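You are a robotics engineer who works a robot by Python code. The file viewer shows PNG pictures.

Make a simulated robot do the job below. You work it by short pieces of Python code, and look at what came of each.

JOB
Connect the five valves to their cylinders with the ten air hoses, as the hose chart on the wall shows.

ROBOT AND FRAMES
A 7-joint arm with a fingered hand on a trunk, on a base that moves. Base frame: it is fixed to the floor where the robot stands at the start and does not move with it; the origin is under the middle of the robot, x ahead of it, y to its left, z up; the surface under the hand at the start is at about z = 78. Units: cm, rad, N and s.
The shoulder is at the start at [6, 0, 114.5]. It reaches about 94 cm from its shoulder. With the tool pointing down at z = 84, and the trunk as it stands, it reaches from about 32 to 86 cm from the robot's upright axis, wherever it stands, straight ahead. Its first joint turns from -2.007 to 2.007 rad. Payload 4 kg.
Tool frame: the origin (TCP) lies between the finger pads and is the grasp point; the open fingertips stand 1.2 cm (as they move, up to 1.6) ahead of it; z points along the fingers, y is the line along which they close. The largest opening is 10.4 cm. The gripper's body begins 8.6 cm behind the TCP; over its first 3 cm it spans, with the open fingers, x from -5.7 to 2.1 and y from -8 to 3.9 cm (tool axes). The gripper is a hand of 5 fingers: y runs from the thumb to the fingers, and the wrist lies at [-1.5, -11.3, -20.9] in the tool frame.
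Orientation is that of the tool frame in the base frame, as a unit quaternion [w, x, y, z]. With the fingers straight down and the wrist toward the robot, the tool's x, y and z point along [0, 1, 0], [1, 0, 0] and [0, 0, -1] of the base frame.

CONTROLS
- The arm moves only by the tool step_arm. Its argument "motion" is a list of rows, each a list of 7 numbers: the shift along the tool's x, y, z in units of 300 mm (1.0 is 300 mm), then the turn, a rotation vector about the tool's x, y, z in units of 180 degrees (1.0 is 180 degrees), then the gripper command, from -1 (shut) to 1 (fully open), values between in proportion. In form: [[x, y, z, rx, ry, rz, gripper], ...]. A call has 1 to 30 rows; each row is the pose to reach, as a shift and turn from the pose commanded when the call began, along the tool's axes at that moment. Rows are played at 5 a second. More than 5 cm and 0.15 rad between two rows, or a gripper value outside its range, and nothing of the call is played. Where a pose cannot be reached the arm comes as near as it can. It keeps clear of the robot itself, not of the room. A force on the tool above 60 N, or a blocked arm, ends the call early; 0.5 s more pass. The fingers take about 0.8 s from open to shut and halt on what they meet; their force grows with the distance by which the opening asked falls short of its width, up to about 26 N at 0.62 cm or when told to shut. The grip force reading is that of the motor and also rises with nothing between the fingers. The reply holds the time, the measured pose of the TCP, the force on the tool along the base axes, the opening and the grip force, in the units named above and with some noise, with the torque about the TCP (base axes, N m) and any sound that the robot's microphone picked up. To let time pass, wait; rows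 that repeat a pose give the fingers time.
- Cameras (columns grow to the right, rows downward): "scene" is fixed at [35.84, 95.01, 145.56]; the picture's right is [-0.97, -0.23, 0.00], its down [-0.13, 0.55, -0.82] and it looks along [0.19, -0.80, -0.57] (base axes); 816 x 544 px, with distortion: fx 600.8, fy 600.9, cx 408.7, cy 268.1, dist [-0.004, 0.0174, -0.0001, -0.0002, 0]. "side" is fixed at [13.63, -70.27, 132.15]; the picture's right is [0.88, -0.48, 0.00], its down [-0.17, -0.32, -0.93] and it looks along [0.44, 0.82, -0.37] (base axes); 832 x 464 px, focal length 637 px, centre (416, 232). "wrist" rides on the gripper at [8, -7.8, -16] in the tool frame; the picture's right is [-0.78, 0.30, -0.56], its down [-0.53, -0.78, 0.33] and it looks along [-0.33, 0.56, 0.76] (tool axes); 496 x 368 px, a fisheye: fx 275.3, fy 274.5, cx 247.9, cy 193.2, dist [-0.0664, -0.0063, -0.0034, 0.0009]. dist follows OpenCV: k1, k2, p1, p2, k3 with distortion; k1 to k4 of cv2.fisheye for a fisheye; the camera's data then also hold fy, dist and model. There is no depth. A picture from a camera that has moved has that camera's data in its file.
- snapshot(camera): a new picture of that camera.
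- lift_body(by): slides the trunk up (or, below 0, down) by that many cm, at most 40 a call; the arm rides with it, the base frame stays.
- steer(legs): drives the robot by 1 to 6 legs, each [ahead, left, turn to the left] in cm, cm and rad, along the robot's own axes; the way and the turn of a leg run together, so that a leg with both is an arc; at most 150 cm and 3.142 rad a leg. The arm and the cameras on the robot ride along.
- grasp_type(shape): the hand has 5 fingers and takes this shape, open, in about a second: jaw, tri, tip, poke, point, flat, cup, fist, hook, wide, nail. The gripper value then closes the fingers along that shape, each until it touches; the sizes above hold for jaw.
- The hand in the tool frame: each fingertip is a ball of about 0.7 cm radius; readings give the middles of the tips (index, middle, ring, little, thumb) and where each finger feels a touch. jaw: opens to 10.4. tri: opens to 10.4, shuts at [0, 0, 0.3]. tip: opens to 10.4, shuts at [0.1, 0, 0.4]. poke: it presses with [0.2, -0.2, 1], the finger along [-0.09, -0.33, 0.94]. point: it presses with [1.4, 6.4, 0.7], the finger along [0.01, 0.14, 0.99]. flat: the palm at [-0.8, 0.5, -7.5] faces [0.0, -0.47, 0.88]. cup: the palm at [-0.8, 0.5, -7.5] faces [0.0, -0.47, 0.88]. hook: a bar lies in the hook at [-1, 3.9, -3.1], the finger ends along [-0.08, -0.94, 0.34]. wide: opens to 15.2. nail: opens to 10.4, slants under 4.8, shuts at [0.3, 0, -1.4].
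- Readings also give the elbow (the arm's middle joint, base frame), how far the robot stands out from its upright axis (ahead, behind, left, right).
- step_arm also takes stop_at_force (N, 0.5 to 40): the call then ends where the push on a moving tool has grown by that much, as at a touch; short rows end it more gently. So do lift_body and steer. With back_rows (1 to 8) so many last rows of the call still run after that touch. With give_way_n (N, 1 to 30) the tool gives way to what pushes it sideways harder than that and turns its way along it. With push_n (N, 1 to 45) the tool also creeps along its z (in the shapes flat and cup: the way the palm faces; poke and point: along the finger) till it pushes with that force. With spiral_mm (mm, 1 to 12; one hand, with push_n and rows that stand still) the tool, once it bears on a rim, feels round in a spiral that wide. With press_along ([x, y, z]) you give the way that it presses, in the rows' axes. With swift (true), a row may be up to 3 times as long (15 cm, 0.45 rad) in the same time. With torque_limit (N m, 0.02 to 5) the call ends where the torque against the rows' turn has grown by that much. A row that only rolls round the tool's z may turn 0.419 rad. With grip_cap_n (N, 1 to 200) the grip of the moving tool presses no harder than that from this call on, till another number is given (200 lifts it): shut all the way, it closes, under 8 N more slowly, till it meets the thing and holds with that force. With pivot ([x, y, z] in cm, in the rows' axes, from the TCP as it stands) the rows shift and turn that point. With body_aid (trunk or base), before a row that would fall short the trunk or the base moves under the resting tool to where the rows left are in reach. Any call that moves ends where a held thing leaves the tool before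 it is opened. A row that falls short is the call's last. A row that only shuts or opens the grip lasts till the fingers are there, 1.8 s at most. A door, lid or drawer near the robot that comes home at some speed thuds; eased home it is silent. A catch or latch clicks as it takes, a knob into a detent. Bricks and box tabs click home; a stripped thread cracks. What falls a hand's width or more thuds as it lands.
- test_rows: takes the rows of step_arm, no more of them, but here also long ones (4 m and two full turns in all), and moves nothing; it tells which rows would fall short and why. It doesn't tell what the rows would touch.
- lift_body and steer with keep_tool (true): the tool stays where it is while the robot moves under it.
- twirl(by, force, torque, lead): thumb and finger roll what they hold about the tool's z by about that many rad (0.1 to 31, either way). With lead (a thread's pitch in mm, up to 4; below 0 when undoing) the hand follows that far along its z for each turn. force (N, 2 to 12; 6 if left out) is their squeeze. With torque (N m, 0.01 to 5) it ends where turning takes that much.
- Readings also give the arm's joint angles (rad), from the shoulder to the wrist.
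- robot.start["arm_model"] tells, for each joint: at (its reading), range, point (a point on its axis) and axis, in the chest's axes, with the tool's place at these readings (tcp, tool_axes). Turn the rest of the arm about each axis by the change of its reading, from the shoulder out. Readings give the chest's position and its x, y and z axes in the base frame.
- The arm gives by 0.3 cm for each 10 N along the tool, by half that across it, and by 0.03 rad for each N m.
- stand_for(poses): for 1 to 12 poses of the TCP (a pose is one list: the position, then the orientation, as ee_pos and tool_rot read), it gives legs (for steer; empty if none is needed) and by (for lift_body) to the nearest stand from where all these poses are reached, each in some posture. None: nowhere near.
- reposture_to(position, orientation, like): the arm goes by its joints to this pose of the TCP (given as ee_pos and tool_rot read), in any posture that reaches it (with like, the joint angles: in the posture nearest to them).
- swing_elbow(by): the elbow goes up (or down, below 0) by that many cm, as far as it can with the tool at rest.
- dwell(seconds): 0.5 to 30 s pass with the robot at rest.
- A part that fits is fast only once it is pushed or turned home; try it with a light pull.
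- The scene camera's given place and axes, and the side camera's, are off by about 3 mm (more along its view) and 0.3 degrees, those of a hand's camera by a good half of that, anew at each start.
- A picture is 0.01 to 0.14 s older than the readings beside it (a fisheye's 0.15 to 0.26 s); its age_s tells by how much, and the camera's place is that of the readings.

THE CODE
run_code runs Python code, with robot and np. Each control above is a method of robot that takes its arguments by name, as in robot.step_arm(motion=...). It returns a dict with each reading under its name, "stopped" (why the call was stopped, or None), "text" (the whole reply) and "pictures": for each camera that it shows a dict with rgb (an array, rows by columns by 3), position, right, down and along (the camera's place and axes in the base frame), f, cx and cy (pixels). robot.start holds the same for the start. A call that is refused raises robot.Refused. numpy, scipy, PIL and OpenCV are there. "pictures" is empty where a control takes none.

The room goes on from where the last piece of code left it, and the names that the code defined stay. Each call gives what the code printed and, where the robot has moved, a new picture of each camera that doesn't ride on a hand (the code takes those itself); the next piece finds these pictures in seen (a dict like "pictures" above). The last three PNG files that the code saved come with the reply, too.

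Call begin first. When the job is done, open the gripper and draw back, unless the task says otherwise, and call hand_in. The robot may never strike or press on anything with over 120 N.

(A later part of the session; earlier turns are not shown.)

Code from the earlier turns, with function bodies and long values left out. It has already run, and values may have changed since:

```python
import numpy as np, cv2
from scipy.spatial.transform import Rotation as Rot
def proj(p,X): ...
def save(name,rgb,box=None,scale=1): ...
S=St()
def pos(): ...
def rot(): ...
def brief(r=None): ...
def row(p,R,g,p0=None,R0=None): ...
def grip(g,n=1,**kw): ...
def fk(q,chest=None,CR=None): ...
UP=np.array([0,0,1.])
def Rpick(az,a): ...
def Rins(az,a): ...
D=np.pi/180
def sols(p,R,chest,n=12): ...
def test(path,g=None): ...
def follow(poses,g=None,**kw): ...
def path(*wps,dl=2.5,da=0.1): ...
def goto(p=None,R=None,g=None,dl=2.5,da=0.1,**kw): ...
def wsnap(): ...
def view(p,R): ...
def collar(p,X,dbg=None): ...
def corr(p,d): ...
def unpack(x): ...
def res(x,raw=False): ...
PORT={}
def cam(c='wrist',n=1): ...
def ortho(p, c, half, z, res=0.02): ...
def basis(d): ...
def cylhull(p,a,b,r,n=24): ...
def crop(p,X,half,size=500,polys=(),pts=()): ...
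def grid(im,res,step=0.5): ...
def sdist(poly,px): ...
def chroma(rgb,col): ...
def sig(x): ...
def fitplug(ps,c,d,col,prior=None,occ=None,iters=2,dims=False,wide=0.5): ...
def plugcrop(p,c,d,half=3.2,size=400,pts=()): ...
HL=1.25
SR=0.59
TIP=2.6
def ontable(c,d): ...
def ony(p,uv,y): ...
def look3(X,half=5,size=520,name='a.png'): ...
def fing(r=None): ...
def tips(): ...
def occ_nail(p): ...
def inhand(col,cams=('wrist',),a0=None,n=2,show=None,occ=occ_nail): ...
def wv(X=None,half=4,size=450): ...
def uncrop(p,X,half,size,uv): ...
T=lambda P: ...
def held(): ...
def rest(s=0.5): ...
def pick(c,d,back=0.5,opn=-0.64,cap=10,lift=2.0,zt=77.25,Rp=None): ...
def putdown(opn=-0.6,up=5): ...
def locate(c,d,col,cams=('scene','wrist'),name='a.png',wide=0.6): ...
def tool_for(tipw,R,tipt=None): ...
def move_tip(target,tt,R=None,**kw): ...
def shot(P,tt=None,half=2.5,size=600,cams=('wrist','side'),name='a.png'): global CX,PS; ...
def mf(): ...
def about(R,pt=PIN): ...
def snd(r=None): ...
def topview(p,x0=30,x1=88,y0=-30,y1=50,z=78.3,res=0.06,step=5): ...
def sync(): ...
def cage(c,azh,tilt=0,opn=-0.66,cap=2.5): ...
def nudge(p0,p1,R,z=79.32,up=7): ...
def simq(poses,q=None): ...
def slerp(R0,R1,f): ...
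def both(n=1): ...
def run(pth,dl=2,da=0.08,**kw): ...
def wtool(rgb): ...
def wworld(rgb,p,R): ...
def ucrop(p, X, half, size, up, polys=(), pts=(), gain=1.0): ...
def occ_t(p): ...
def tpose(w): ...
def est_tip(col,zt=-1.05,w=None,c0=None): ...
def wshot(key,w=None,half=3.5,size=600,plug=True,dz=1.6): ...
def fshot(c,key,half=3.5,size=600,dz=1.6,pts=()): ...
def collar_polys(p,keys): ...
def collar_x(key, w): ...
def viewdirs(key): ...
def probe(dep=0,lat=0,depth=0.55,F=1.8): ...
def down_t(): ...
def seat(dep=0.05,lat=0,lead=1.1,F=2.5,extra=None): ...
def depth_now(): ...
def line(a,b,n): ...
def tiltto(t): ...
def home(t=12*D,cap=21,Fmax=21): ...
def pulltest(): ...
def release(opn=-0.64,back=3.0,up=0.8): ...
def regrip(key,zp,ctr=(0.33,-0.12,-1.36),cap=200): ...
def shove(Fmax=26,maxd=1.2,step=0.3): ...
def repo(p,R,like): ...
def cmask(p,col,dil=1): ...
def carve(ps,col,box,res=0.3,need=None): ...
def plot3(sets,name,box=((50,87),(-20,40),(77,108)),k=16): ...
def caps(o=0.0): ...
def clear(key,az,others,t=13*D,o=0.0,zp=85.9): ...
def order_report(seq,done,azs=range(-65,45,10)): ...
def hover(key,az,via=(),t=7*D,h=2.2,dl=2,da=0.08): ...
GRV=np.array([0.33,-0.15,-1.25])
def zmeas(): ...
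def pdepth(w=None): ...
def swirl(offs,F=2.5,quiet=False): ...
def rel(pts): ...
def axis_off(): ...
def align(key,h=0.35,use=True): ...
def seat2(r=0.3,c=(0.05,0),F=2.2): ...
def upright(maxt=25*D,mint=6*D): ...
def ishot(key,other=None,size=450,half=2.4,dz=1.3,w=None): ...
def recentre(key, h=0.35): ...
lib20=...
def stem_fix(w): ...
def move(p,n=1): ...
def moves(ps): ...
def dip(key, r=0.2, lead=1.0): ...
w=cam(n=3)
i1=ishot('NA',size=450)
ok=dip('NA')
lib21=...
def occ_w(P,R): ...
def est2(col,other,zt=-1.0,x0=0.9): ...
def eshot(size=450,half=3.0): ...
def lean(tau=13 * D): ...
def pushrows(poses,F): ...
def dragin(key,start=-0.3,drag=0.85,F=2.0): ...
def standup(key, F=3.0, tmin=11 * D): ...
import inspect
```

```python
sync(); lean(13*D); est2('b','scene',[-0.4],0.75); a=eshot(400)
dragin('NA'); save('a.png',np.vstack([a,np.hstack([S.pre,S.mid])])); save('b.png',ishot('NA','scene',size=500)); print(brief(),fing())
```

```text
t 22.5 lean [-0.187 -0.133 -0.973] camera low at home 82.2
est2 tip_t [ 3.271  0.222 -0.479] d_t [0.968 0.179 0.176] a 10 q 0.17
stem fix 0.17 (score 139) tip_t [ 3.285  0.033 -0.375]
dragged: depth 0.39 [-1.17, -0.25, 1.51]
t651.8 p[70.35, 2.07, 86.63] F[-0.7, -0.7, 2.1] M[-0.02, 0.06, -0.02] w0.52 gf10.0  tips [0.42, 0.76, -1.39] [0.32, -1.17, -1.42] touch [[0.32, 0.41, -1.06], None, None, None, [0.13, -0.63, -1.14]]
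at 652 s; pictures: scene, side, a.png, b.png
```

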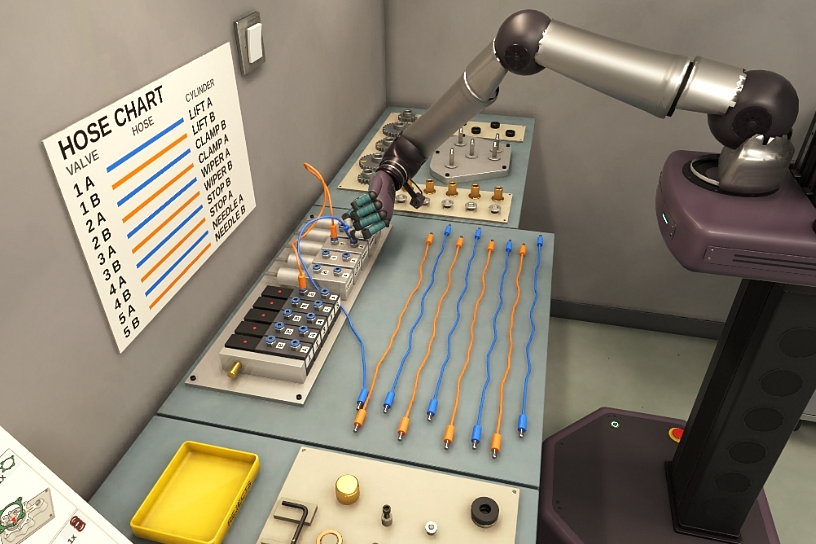

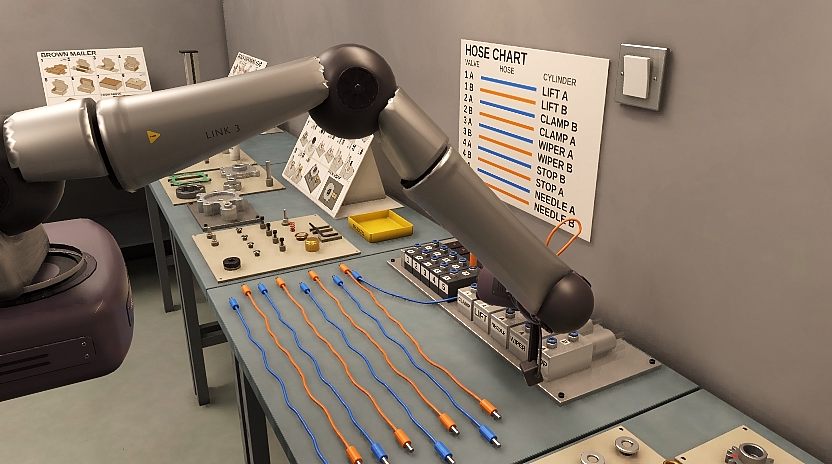

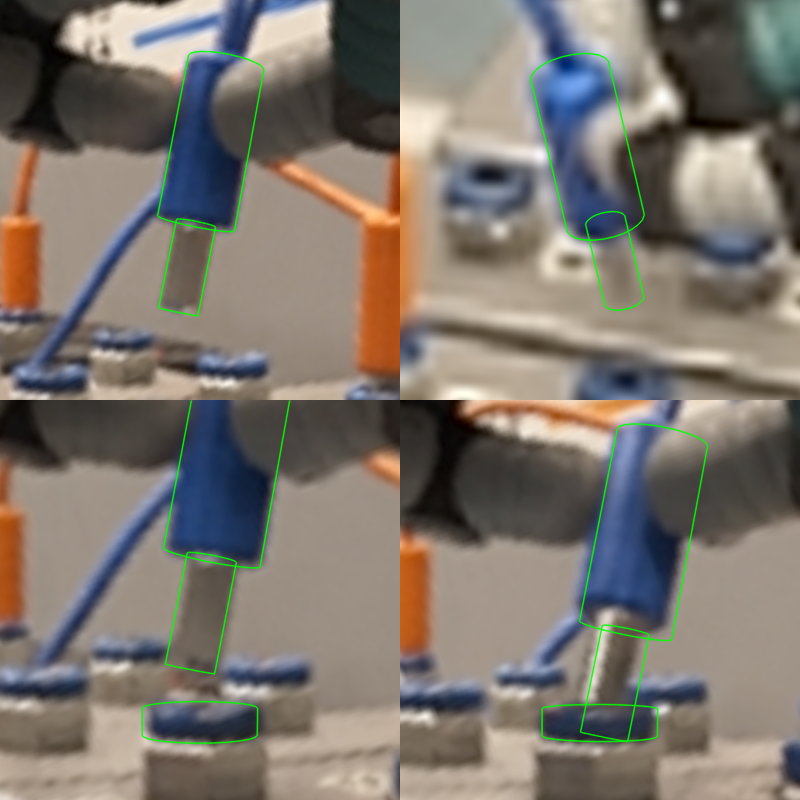

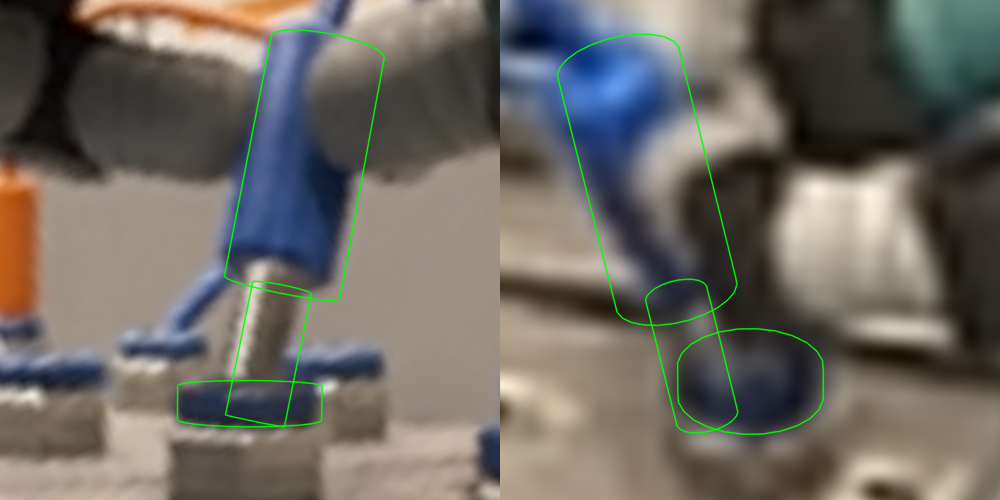

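```python
dp=standup('NA'); save('b.png',ishot('NA','scene',size=500)); print(brief(),fing())
```

```text
stood up by [-0.973 -0.437] depth 0.53 [0.31, -0.76, 2.61]
t656.4 p[69.46, 1.64, 86.67] F[0.5, -0.9, 3.2] M[-0.04, -0.02, -0.01] w0.53 gf9.9  tips [0.42, 0.76, -1.39] [0.32, -1.17, -1.42] touch [[0.2, 0.44, -1.14], None, None, None, [0.26, -0.63, -0.98]]
at 656 s; pictures: scene, side, b.png
```

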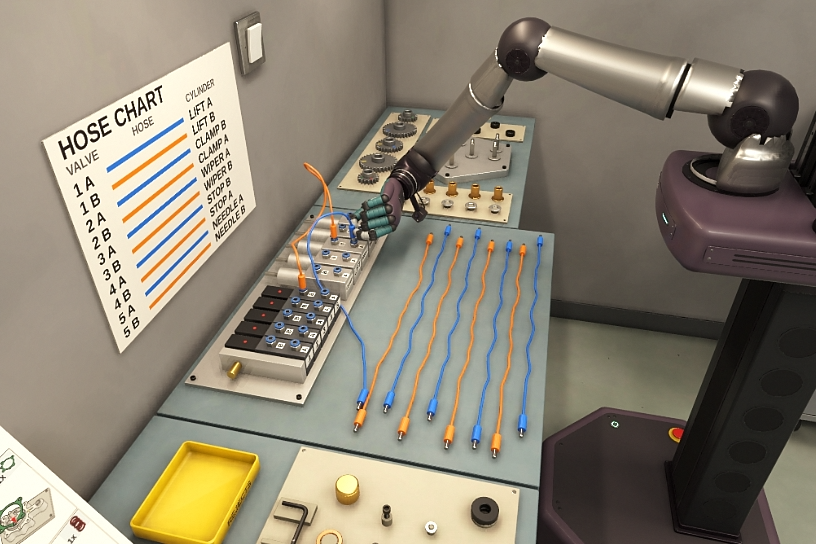

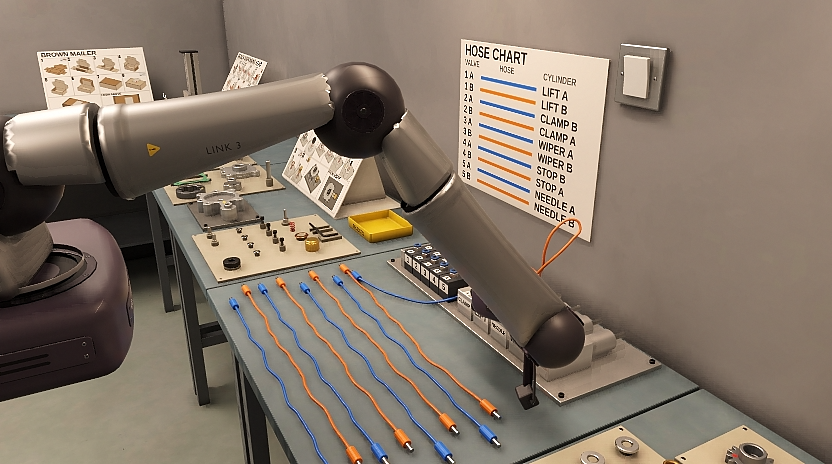

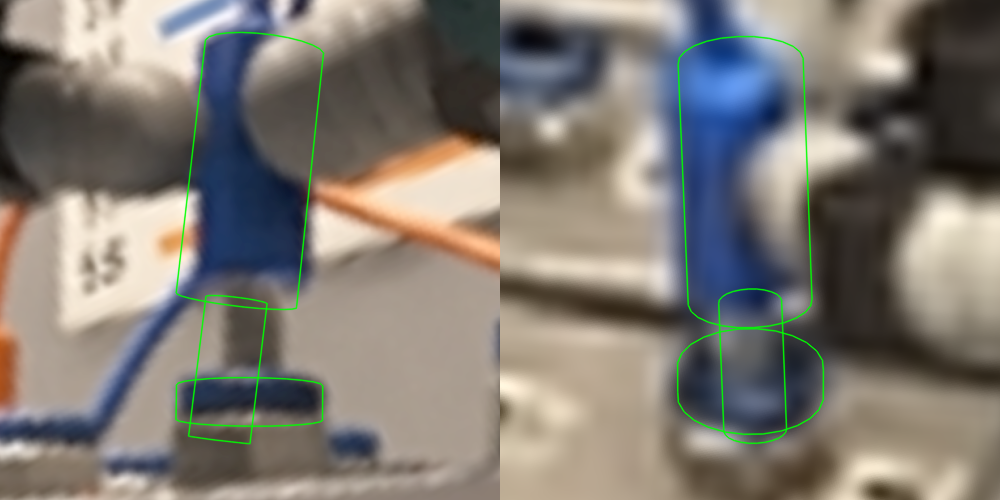

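```python
shove(Fmax=6.0,maxd=0.5,step=0.15); a=ishot('NA','scene',size=400)
grip(-1,3,grip_cap_n=24); print(brief(),fing(),mf())
sn=shove(Fmax=22,maxd=1.3,step=0.25); print(sn,brief(),fing())
save('b.png',np.vstack([a,ishot('NA','scene',size=400)]))
```

```text
push 0.00 [0.2, -0.66, 4.12] [] w 0.53
 push 0.27 [-0.51, -0.73, 3.88] [] w 0.53
 push 0.45 [-1.04, -0.79, 3.67] [] w 0.52
 push 0.50 [-1.11, -0.49, 4.33] [] w 0.52
 push 0.75 [-2.83, -2.0, 5.99] [] w 0.44
t662.6 p[69.16, 1.33, 85.78] F[-4.9, -5.7, 1.9] M[0.01, 0.01, 0.04] w0.00 gf23.7  tips [0.52, 0.27, -1.66] [0.31, -0.7, -1.74] touch None [-3.53, -3.98, 3.7]
 push 0.09 [-3.99, -4.02, 2.61] [] w 0.0
False t664.0 p[69.15, 1.24, 85.69] F[-3.6, -4.7, 2.9] M[-0.01, 0.03, 0.03] w0.00 gf24.0  tips [0.47, 0.32, -1.59] [0.31, -0.7, -1.74] touch None
at 664 s; pictures: scene, side, b.png
```

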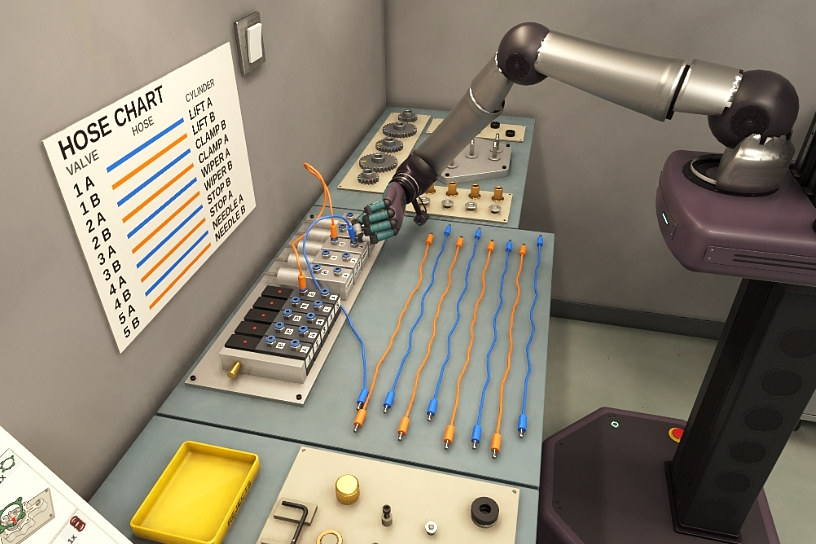

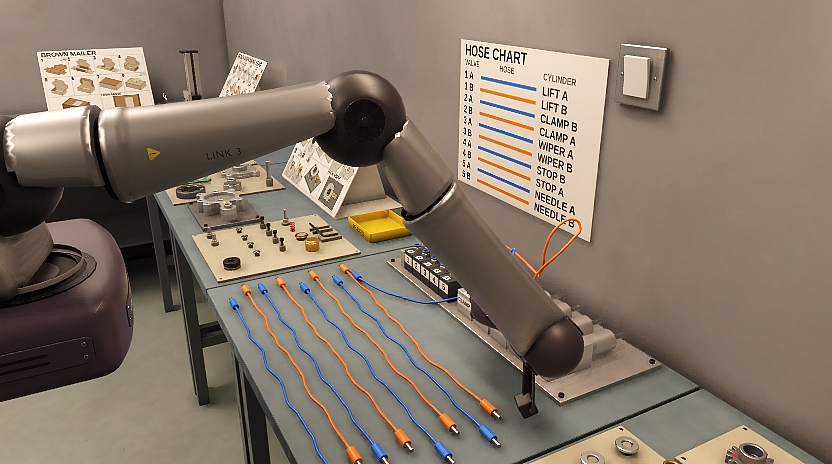

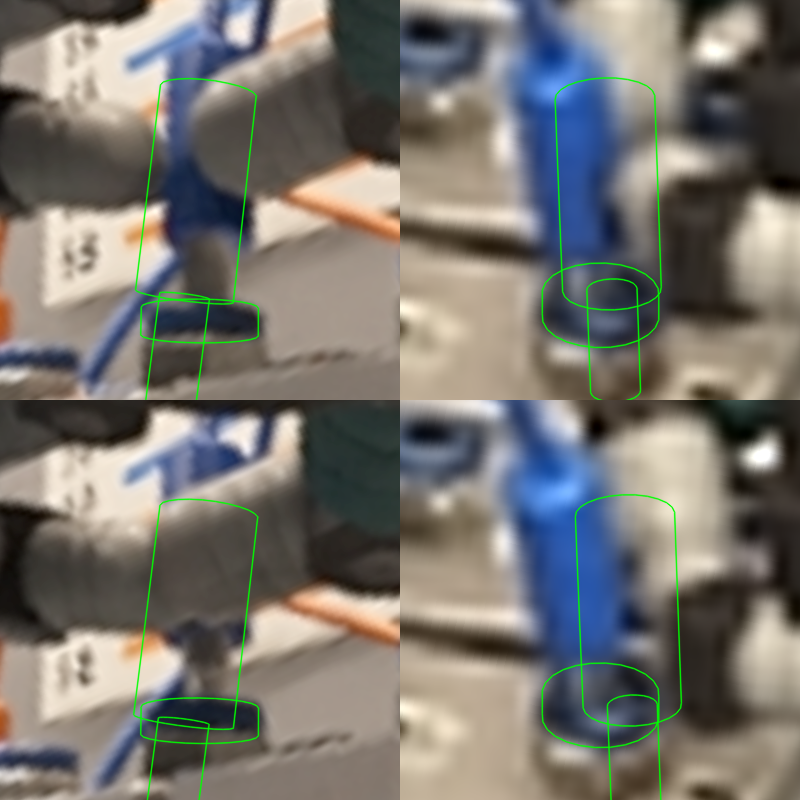

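```python
grip(-0.64,3); rest(); print(brief(),mf()); sync()
w=cam(); p,R=tpose(w); v=np.array([PORT['NA'][0],PORT['NA'][1],86.4])-(p+R@np.array((0.33,-0.12,-1.40))); print(v)
goto(S.p+[0,0,v[2]],dl=0.4); goto(S.p+[v[0],v[1],0],dl=0.4); rest(); print(brief(),mf())
save('b.png',np.hstack([wshot('NA',plug=False,half=3,size=500),fshot('scene','NA',3,500)]))
```

```text
t666.8 p[69.1, 1.29, 85.76] F[0.5, 0.1, -0.1] M[0.02, -0.01, -0.01] w1.92 gf0.0  [-0.08, -0.17, 0.07]
[0.718 0.398 0.696]
t669.6 p[70.12, 1.97, 86.28] F[0.5, 0.0, 0.3] M[0.01, -0.01, 0.0] w1.92 gf0.0  [-0.07, -0.15, -0.05]
at 670 s; pictures: scene, side, b.png
```

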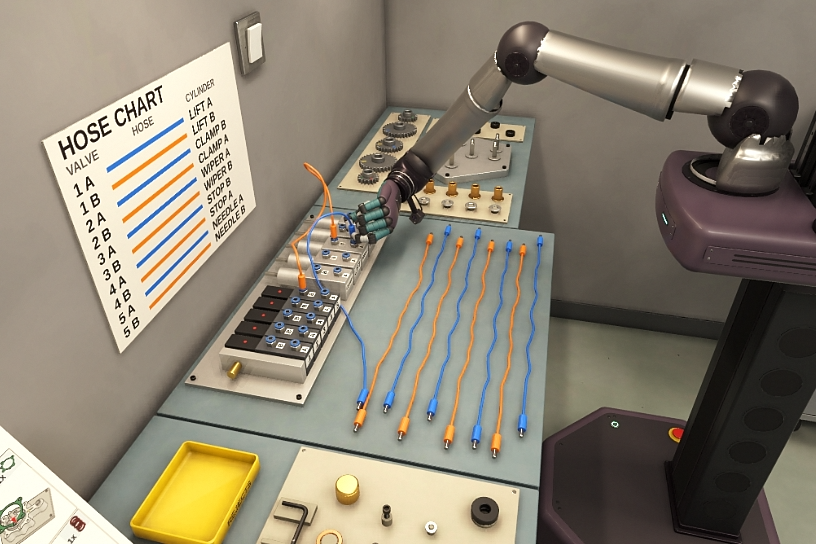

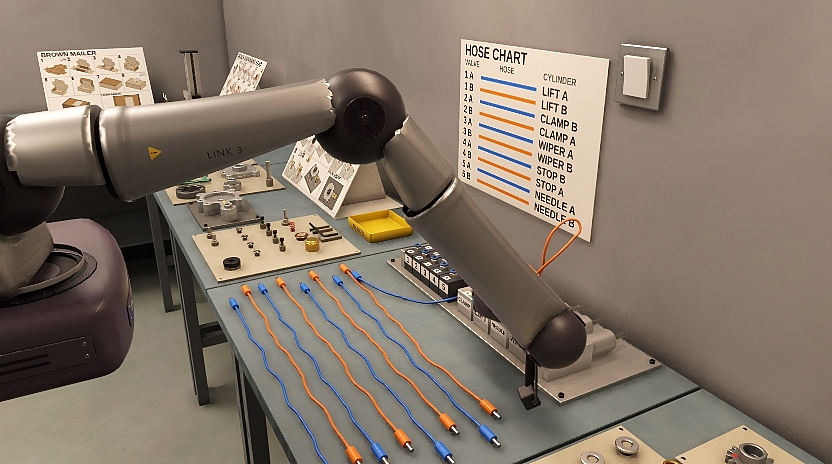

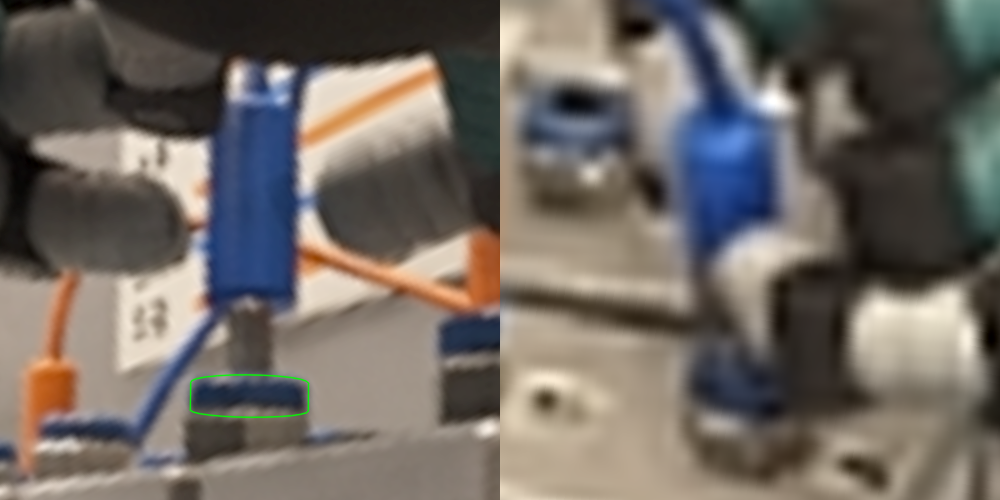

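```python
regrip('NA',86.45,ctr=(0.33,-0.12,-1.42))
sn=shove(Fmax=24,maxd=1.3,step=0.3); print(sn,brief(),fing())
save('b.png',np.hstack([wshot('NA',plug=False,half=3,size=500),fshot('scene','NA',3,500)]))
```

```text
regrip by [-0.176 -0.296  0.192]
t673.1 p[69.77, 1.61, 86.45] F[-0.7, 0.2, -0.2] M[0.01, 0.0, -0.03] w0.75 gf8.1  [-0.27, 0.07, 0.25] tips [0.41, 0.94, -1.43] [0.29, -1.23, -1.6] touch [[0.1, 0.45, -1.04], None, None, None, [0.18, -0.66, -1.17]]
t674.0 p[69.77, 1.6, 86.48] F[-0.9, -0.3, 1.4] M[0.02, 0.04, -0.06] w0.58 gf26.2  [-0.64, -0.35, 0.83] tips [0.49, 0.85, -1.31] [0.26, -1.24, -1.53] touch [[0.07, 0.46, -0.92], None, None, None, [0.12, -0.7, -0.97]]
 push 0.06 [-1.16, 0.48, 5.71] [] w 0.58
 push 0.28 [-2.11, 0.65, 6.72] [] w 0.57
 push 0.42 [-2.76, -0.32, 10.21] [] w 0.58
 push 0.53 [-1.85, -1.18, 12.9] [] w 0.59
 push 1.10 [-0.9, -0.5, 8.7] ['heard: snap'] w 0.59
True t679.6 p[69.54, 1.54, 85.38] F[-0.2, -0.4, 8.4] M[-0.04, 0.1, 0.02] w0.59 gf25.9  tips [0.45, 0.91, -1.46] [0.23, -1.02, -1.59] touch [[0.15, 0.46, -1.05], None, None, None, [0.14, -0.57, -1.2]]
at 680 s; pictures: scene, side, b.png
```

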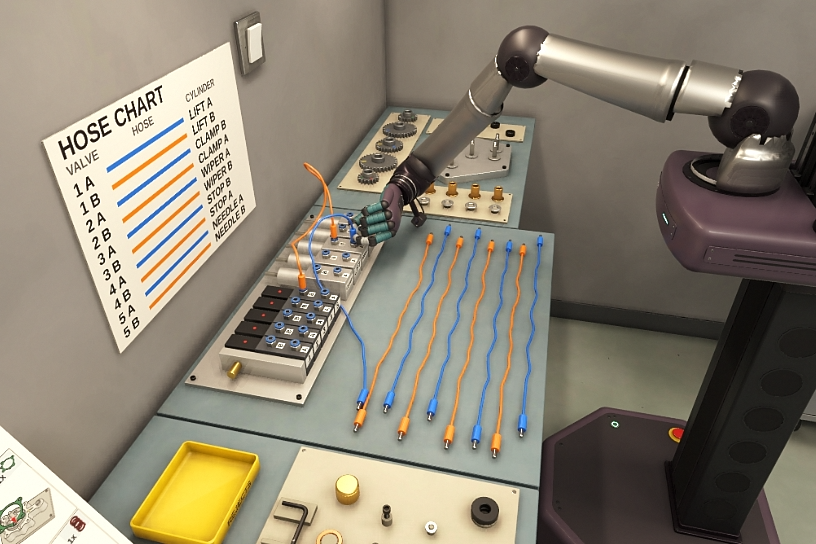

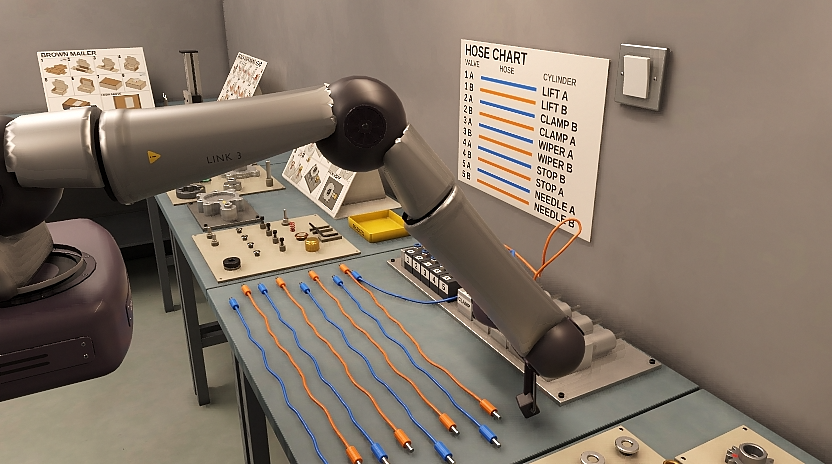

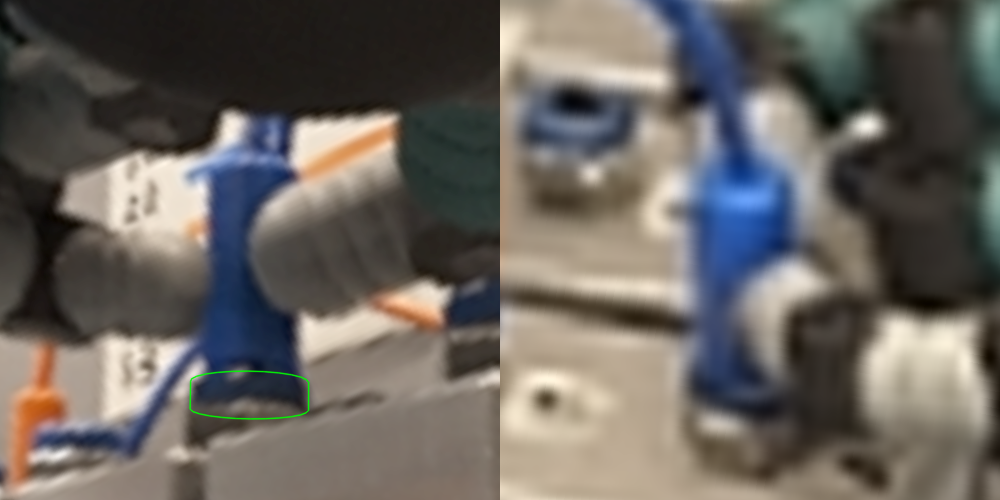

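```python
def finish(key,F=7):
    ok=pulltest()
    for i in range(8):
        move(S.p+[0,0,-0.2]); rest()
        if mf()[2]>F: break
    print('flush',mf(),'z %.2f'%pos()[2],'pull ok',ok)
    move(S.p+[0,0,0.25]); rest(); return ok
finish('NA'); z=release()
save('b.png',np.hstack([wshot('NA',plug=False,half=4,size=500),fshot('scene','NA',4,500)])); print(S.r['joints'] if 'joints' in S.r else S.r.keys())
```

```text
pull [-1.27, -0.26, -4.88] z 85.94
flush [-1.79, 0.26, 7.51] z 85.49 pull ok True
released t697.1 p[67.17, -0.03, 86.19] F[-0.2, 0.1, 0.2] M[0.0, -0.01, 0.0] w1.94 gf0.0 
dict_keys(['stopped', 'text', 't', 'ee_pos', 'tool_rot', 'wrist_force', 'moment', 'width', 'gripper_force', 'shape', 'fingertips', 'joint angles', 'elbow', "joints allow a turn about the tool's z of", 'trunk travel left (down, up)', 'robot x, y, heading', 'stands out', 'chest position', 'chest axes', 'pictures'])
at 697 s; pictures: scene, side, b.png
```

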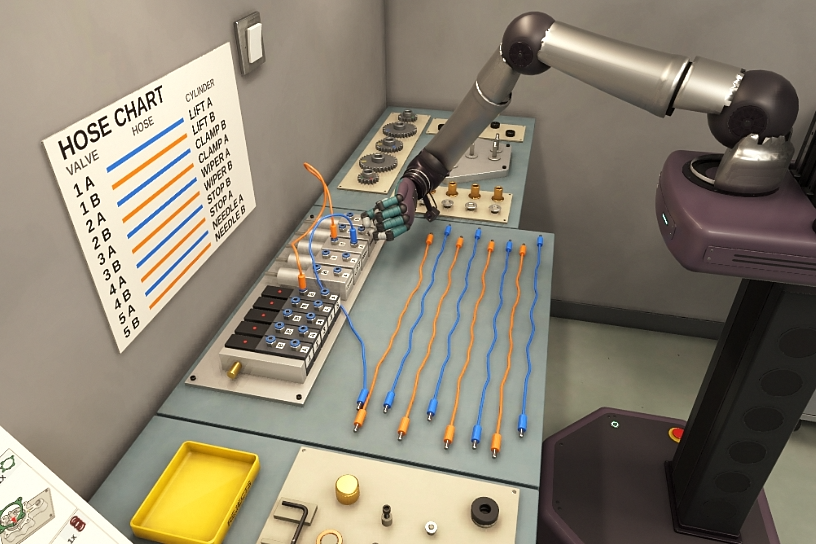

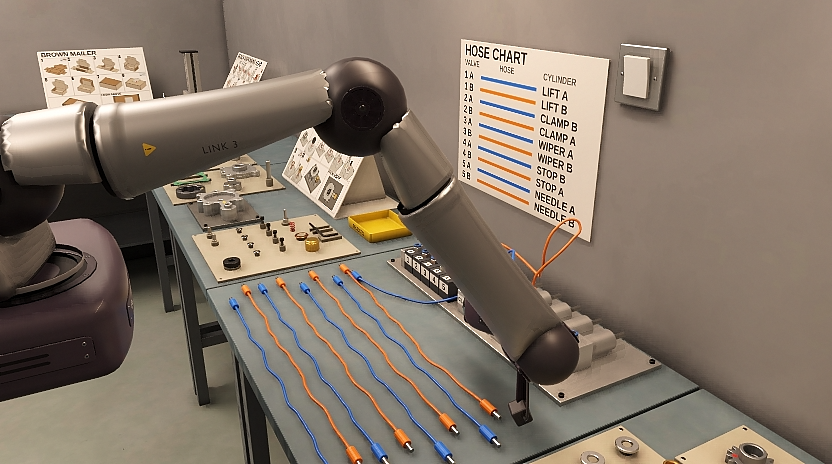

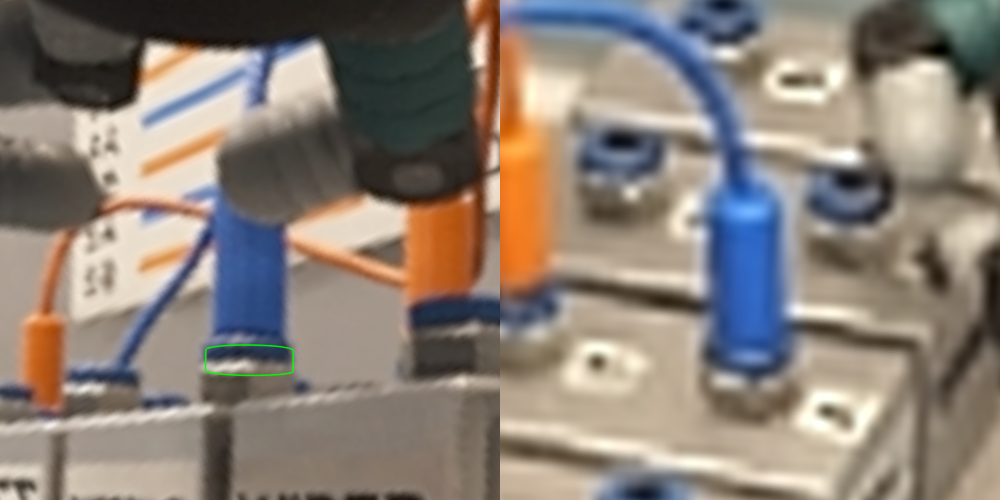

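```python
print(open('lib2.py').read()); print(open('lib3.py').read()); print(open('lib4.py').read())
goto(S.p-3*z+[0,0,6]); run([(np.array([54,0,110.]),S.R)])
print(brief(),S.r['joint angles'])
repo([54,0,108],Rpick(90*D,0),[0.07,0.22,0.03,1.95,0.06,0.33,-0.09]); print(brief(),S.r['joint angles'])
```

```text
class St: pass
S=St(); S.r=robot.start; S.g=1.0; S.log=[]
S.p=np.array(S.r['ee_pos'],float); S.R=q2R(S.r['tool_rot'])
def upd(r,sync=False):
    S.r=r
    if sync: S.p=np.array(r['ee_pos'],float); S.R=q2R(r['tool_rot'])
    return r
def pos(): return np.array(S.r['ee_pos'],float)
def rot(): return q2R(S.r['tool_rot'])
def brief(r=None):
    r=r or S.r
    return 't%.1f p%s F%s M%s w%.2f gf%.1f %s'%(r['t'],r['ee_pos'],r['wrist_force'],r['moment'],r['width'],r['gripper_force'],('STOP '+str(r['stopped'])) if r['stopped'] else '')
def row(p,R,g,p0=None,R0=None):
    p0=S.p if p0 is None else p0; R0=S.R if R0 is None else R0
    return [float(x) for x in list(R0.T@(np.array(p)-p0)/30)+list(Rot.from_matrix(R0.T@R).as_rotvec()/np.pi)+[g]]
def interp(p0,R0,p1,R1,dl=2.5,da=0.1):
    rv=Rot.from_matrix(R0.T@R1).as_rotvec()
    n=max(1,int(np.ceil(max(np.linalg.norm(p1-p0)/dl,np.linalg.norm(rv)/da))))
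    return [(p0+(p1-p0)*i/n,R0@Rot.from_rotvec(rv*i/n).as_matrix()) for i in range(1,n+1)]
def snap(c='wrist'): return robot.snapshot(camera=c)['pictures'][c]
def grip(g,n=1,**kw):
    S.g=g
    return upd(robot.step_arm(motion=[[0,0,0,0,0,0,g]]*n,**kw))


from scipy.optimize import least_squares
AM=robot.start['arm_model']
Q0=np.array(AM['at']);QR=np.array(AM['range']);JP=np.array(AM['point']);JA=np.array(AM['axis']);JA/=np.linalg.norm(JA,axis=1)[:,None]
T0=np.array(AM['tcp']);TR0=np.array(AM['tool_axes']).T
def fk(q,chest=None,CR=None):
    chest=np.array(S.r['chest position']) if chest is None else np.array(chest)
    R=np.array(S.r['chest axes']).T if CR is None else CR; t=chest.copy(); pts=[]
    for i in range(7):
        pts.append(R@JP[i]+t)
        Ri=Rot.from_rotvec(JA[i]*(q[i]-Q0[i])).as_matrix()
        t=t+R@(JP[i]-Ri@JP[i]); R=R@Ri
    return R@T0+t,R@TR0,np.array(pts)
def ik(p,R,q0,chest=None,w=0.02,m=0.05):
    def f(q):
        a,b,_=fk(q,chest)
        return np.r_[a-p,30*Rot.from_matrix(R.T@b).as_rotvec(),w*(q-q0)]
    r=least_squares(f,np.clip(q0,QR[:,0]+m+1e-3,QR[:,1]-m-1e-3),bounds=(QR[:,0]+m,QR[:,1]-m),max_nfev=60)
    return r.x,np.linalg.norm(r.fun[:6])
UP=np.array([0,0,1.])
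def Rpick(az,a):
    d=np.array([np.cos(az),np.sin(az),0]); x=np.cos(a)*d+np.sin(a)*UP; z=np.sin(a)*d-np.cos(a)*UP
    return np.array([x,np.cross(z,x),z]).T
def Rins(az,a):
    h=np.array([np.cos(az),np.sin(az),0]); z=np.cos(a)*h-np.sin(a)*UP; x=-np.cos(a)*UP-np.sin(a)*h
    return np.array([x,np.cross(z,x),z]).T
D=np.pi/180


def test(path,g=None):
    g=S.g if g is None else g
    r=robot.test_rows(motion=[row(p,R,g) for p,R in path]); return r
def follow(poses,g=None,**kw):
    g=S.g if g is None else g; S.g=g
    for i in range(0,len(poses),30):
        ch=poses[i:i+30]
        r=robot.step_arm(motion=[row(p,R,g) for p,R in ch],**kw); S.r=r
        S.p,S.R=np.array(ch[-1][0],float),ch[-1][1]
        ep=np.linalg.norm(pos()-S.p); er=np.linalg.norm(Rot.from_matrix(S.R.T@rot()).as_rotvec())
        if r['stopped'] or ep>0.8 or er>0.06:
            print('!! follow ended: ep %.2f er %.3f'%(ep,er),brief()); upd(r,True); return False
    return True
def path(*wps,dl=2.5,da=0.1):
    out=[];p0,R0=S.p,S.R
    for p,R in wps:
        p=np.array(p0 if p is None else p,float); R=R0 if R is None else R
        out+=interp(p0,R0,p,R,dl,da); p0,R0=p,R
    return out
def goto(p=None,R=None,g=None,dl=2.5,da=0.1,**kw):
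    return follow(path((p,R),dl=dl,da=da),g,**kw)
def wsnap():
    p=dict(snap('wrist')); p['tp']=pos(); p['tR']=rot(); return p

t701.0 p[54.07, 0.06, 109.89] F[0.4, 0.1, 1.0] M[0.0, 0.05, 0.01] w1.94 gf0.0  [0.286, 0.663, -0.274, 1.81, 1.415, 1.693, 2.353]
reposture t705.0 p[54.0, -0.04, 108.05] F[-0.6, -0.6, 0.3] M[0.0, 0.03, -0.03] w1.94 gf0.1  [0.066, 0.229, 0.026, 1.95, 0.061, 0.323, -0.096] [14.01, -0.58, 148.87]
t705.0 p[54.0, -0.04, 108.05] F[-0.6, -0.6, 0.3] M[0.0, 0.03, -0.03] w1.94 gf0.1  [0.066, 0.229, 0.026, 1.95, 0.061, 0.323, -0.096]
at 705 s; pictures: scene, side
```

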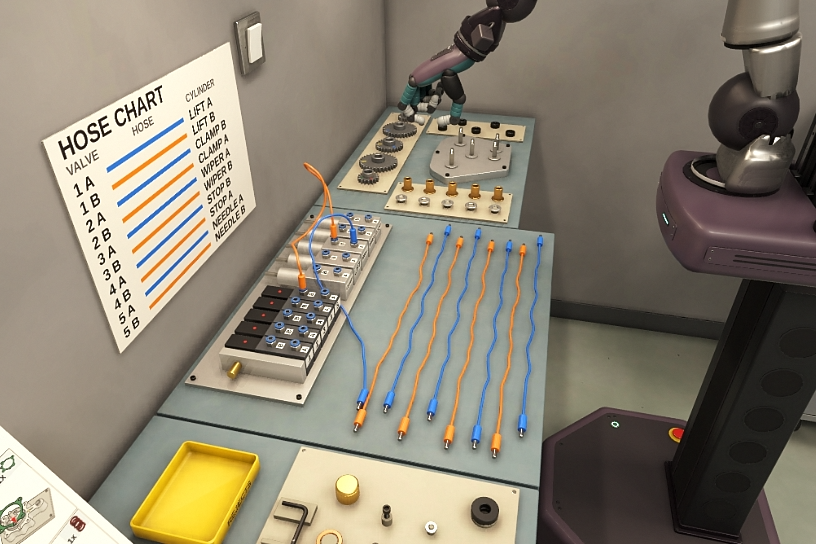

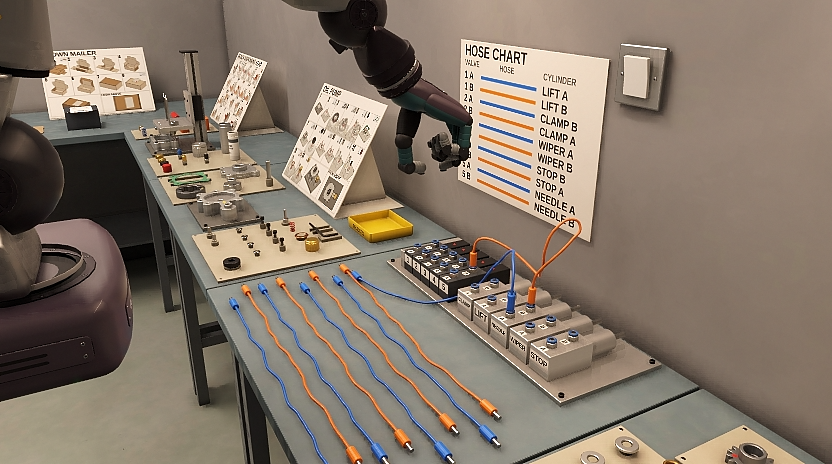

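```python
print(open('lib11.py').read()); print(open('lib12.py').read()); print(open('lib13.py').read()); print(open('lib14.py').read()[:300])
sc=cam('scene',3); sd=cam('side',3)
save('a.png',topview(sc,45,85,-5,45,res=0.05))
gb=carve([sc,sd],'b',((50,86),(-5,40),(78,100))); go=carve([sc,sd],'o',((60,86),(-5,40),(80,105)))
plot3([(gb,'b'),(go,'o')],'b.png');
import linecache
for f in (cage,nudge,hover,run,repo): print(f.__name__, f.__code__.co_filename, f.__code__.co_firstlineno)
```

```text
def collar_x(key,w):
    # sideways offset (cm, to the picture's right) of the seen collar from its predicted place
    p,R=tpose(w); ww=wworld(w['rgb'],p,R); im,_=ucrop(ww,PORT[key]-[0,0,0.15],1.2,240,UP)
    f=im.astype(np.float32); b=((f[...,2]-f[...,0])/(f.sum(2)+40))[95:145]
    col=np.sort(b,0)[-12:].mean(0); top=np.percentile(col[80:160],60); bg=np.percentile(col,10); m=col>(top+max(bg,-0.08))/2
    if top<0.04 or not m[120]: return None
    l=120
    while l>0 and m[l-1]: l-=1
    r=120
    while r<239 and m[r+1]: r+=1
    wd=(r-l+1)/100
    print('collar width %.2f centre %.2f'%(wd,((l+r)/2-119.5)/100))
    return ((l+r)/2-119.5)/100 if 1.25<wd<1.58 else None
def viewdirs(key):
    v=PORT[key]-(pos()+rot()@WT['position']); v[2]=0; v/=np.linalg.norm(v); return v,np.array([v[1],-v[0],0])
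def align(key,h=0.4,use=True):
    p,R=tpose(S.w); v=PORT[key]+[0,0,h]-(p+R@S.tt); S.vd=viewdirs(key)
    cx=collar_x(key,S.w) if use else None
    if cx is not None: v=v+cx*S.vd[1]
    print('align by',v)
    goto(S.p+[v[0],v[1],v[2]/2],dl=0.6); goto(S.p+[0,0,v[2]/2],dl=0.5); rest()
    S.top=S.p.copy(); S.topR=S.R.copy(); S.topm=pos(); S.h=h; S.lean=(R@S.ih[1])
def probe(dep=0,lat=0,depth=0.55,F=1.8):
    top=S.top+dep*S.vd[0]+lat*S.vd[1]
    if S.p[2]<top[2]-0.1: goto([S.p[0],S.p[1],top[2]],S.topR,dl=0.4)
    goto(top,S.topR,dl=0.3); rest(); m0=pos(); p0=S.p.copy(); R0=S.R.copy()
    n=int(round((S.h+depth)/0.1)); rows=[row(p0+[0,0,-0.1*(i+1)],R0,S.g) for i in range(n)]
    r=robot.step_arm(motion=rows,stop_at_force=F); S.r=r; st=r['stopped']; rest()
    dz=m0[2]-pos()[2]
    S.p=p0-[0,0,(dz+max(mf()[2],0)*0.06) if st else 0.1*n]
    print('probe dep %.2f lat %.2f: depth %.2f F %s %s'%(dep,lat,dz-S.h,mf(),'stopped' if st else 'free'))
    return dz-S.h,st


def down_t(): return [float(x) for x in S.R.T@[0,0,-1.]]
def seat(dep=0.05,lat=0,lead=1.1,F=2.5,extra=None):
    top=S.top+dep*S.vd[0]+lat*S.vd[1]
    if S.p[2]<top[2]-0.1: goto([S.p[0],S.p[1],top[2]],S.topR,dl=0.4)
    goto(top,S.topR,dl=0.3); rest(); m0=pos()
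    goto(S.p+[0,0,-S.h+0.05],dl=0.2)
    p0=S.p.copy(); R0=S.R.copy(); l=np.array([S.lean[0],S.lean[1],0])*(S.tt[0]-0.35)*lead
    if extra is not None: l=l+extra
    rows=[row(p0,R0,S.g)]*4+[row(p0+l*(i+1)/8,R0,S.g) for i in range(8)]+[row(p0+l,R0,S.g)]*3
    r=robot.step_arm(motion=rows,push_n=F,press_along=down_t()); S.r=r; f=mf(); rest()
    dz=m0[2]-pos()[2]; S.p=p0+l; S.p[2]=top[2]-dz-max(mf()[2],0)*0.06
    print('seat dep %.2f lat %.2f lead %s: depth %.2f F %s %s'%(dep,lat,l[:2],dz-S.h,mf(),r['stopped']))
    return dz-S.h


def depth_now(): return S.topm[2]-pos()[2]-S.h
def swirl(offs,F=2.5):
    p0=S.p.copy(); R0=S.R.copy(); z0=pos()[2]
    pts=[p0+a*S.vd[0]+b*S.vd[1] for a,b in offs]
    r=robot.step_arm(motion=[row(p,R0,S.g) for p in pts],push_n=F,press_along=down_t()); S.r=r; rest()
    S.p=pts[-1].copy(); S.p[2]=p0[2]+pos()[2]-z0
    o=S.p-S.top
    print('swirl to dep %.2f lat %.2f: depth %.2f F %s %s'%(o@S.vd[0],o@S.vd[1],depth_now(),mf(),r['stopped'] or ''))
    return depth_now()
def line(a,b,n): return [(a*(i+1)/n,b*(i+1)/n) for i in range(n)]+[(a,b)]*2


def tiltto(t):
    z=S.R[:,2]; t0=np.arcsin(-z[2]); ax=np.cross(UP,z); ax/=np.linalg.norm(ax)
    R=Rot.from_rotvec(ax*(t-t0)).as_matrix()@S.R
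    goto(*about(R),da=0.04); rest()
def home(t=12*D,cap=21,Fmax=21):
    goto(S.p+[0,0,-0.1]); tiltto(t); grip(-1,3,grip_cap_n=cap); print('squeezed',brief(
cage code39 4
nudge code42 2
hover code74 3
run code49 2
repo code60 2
at 705 s; pictures: a.png, b.png
```

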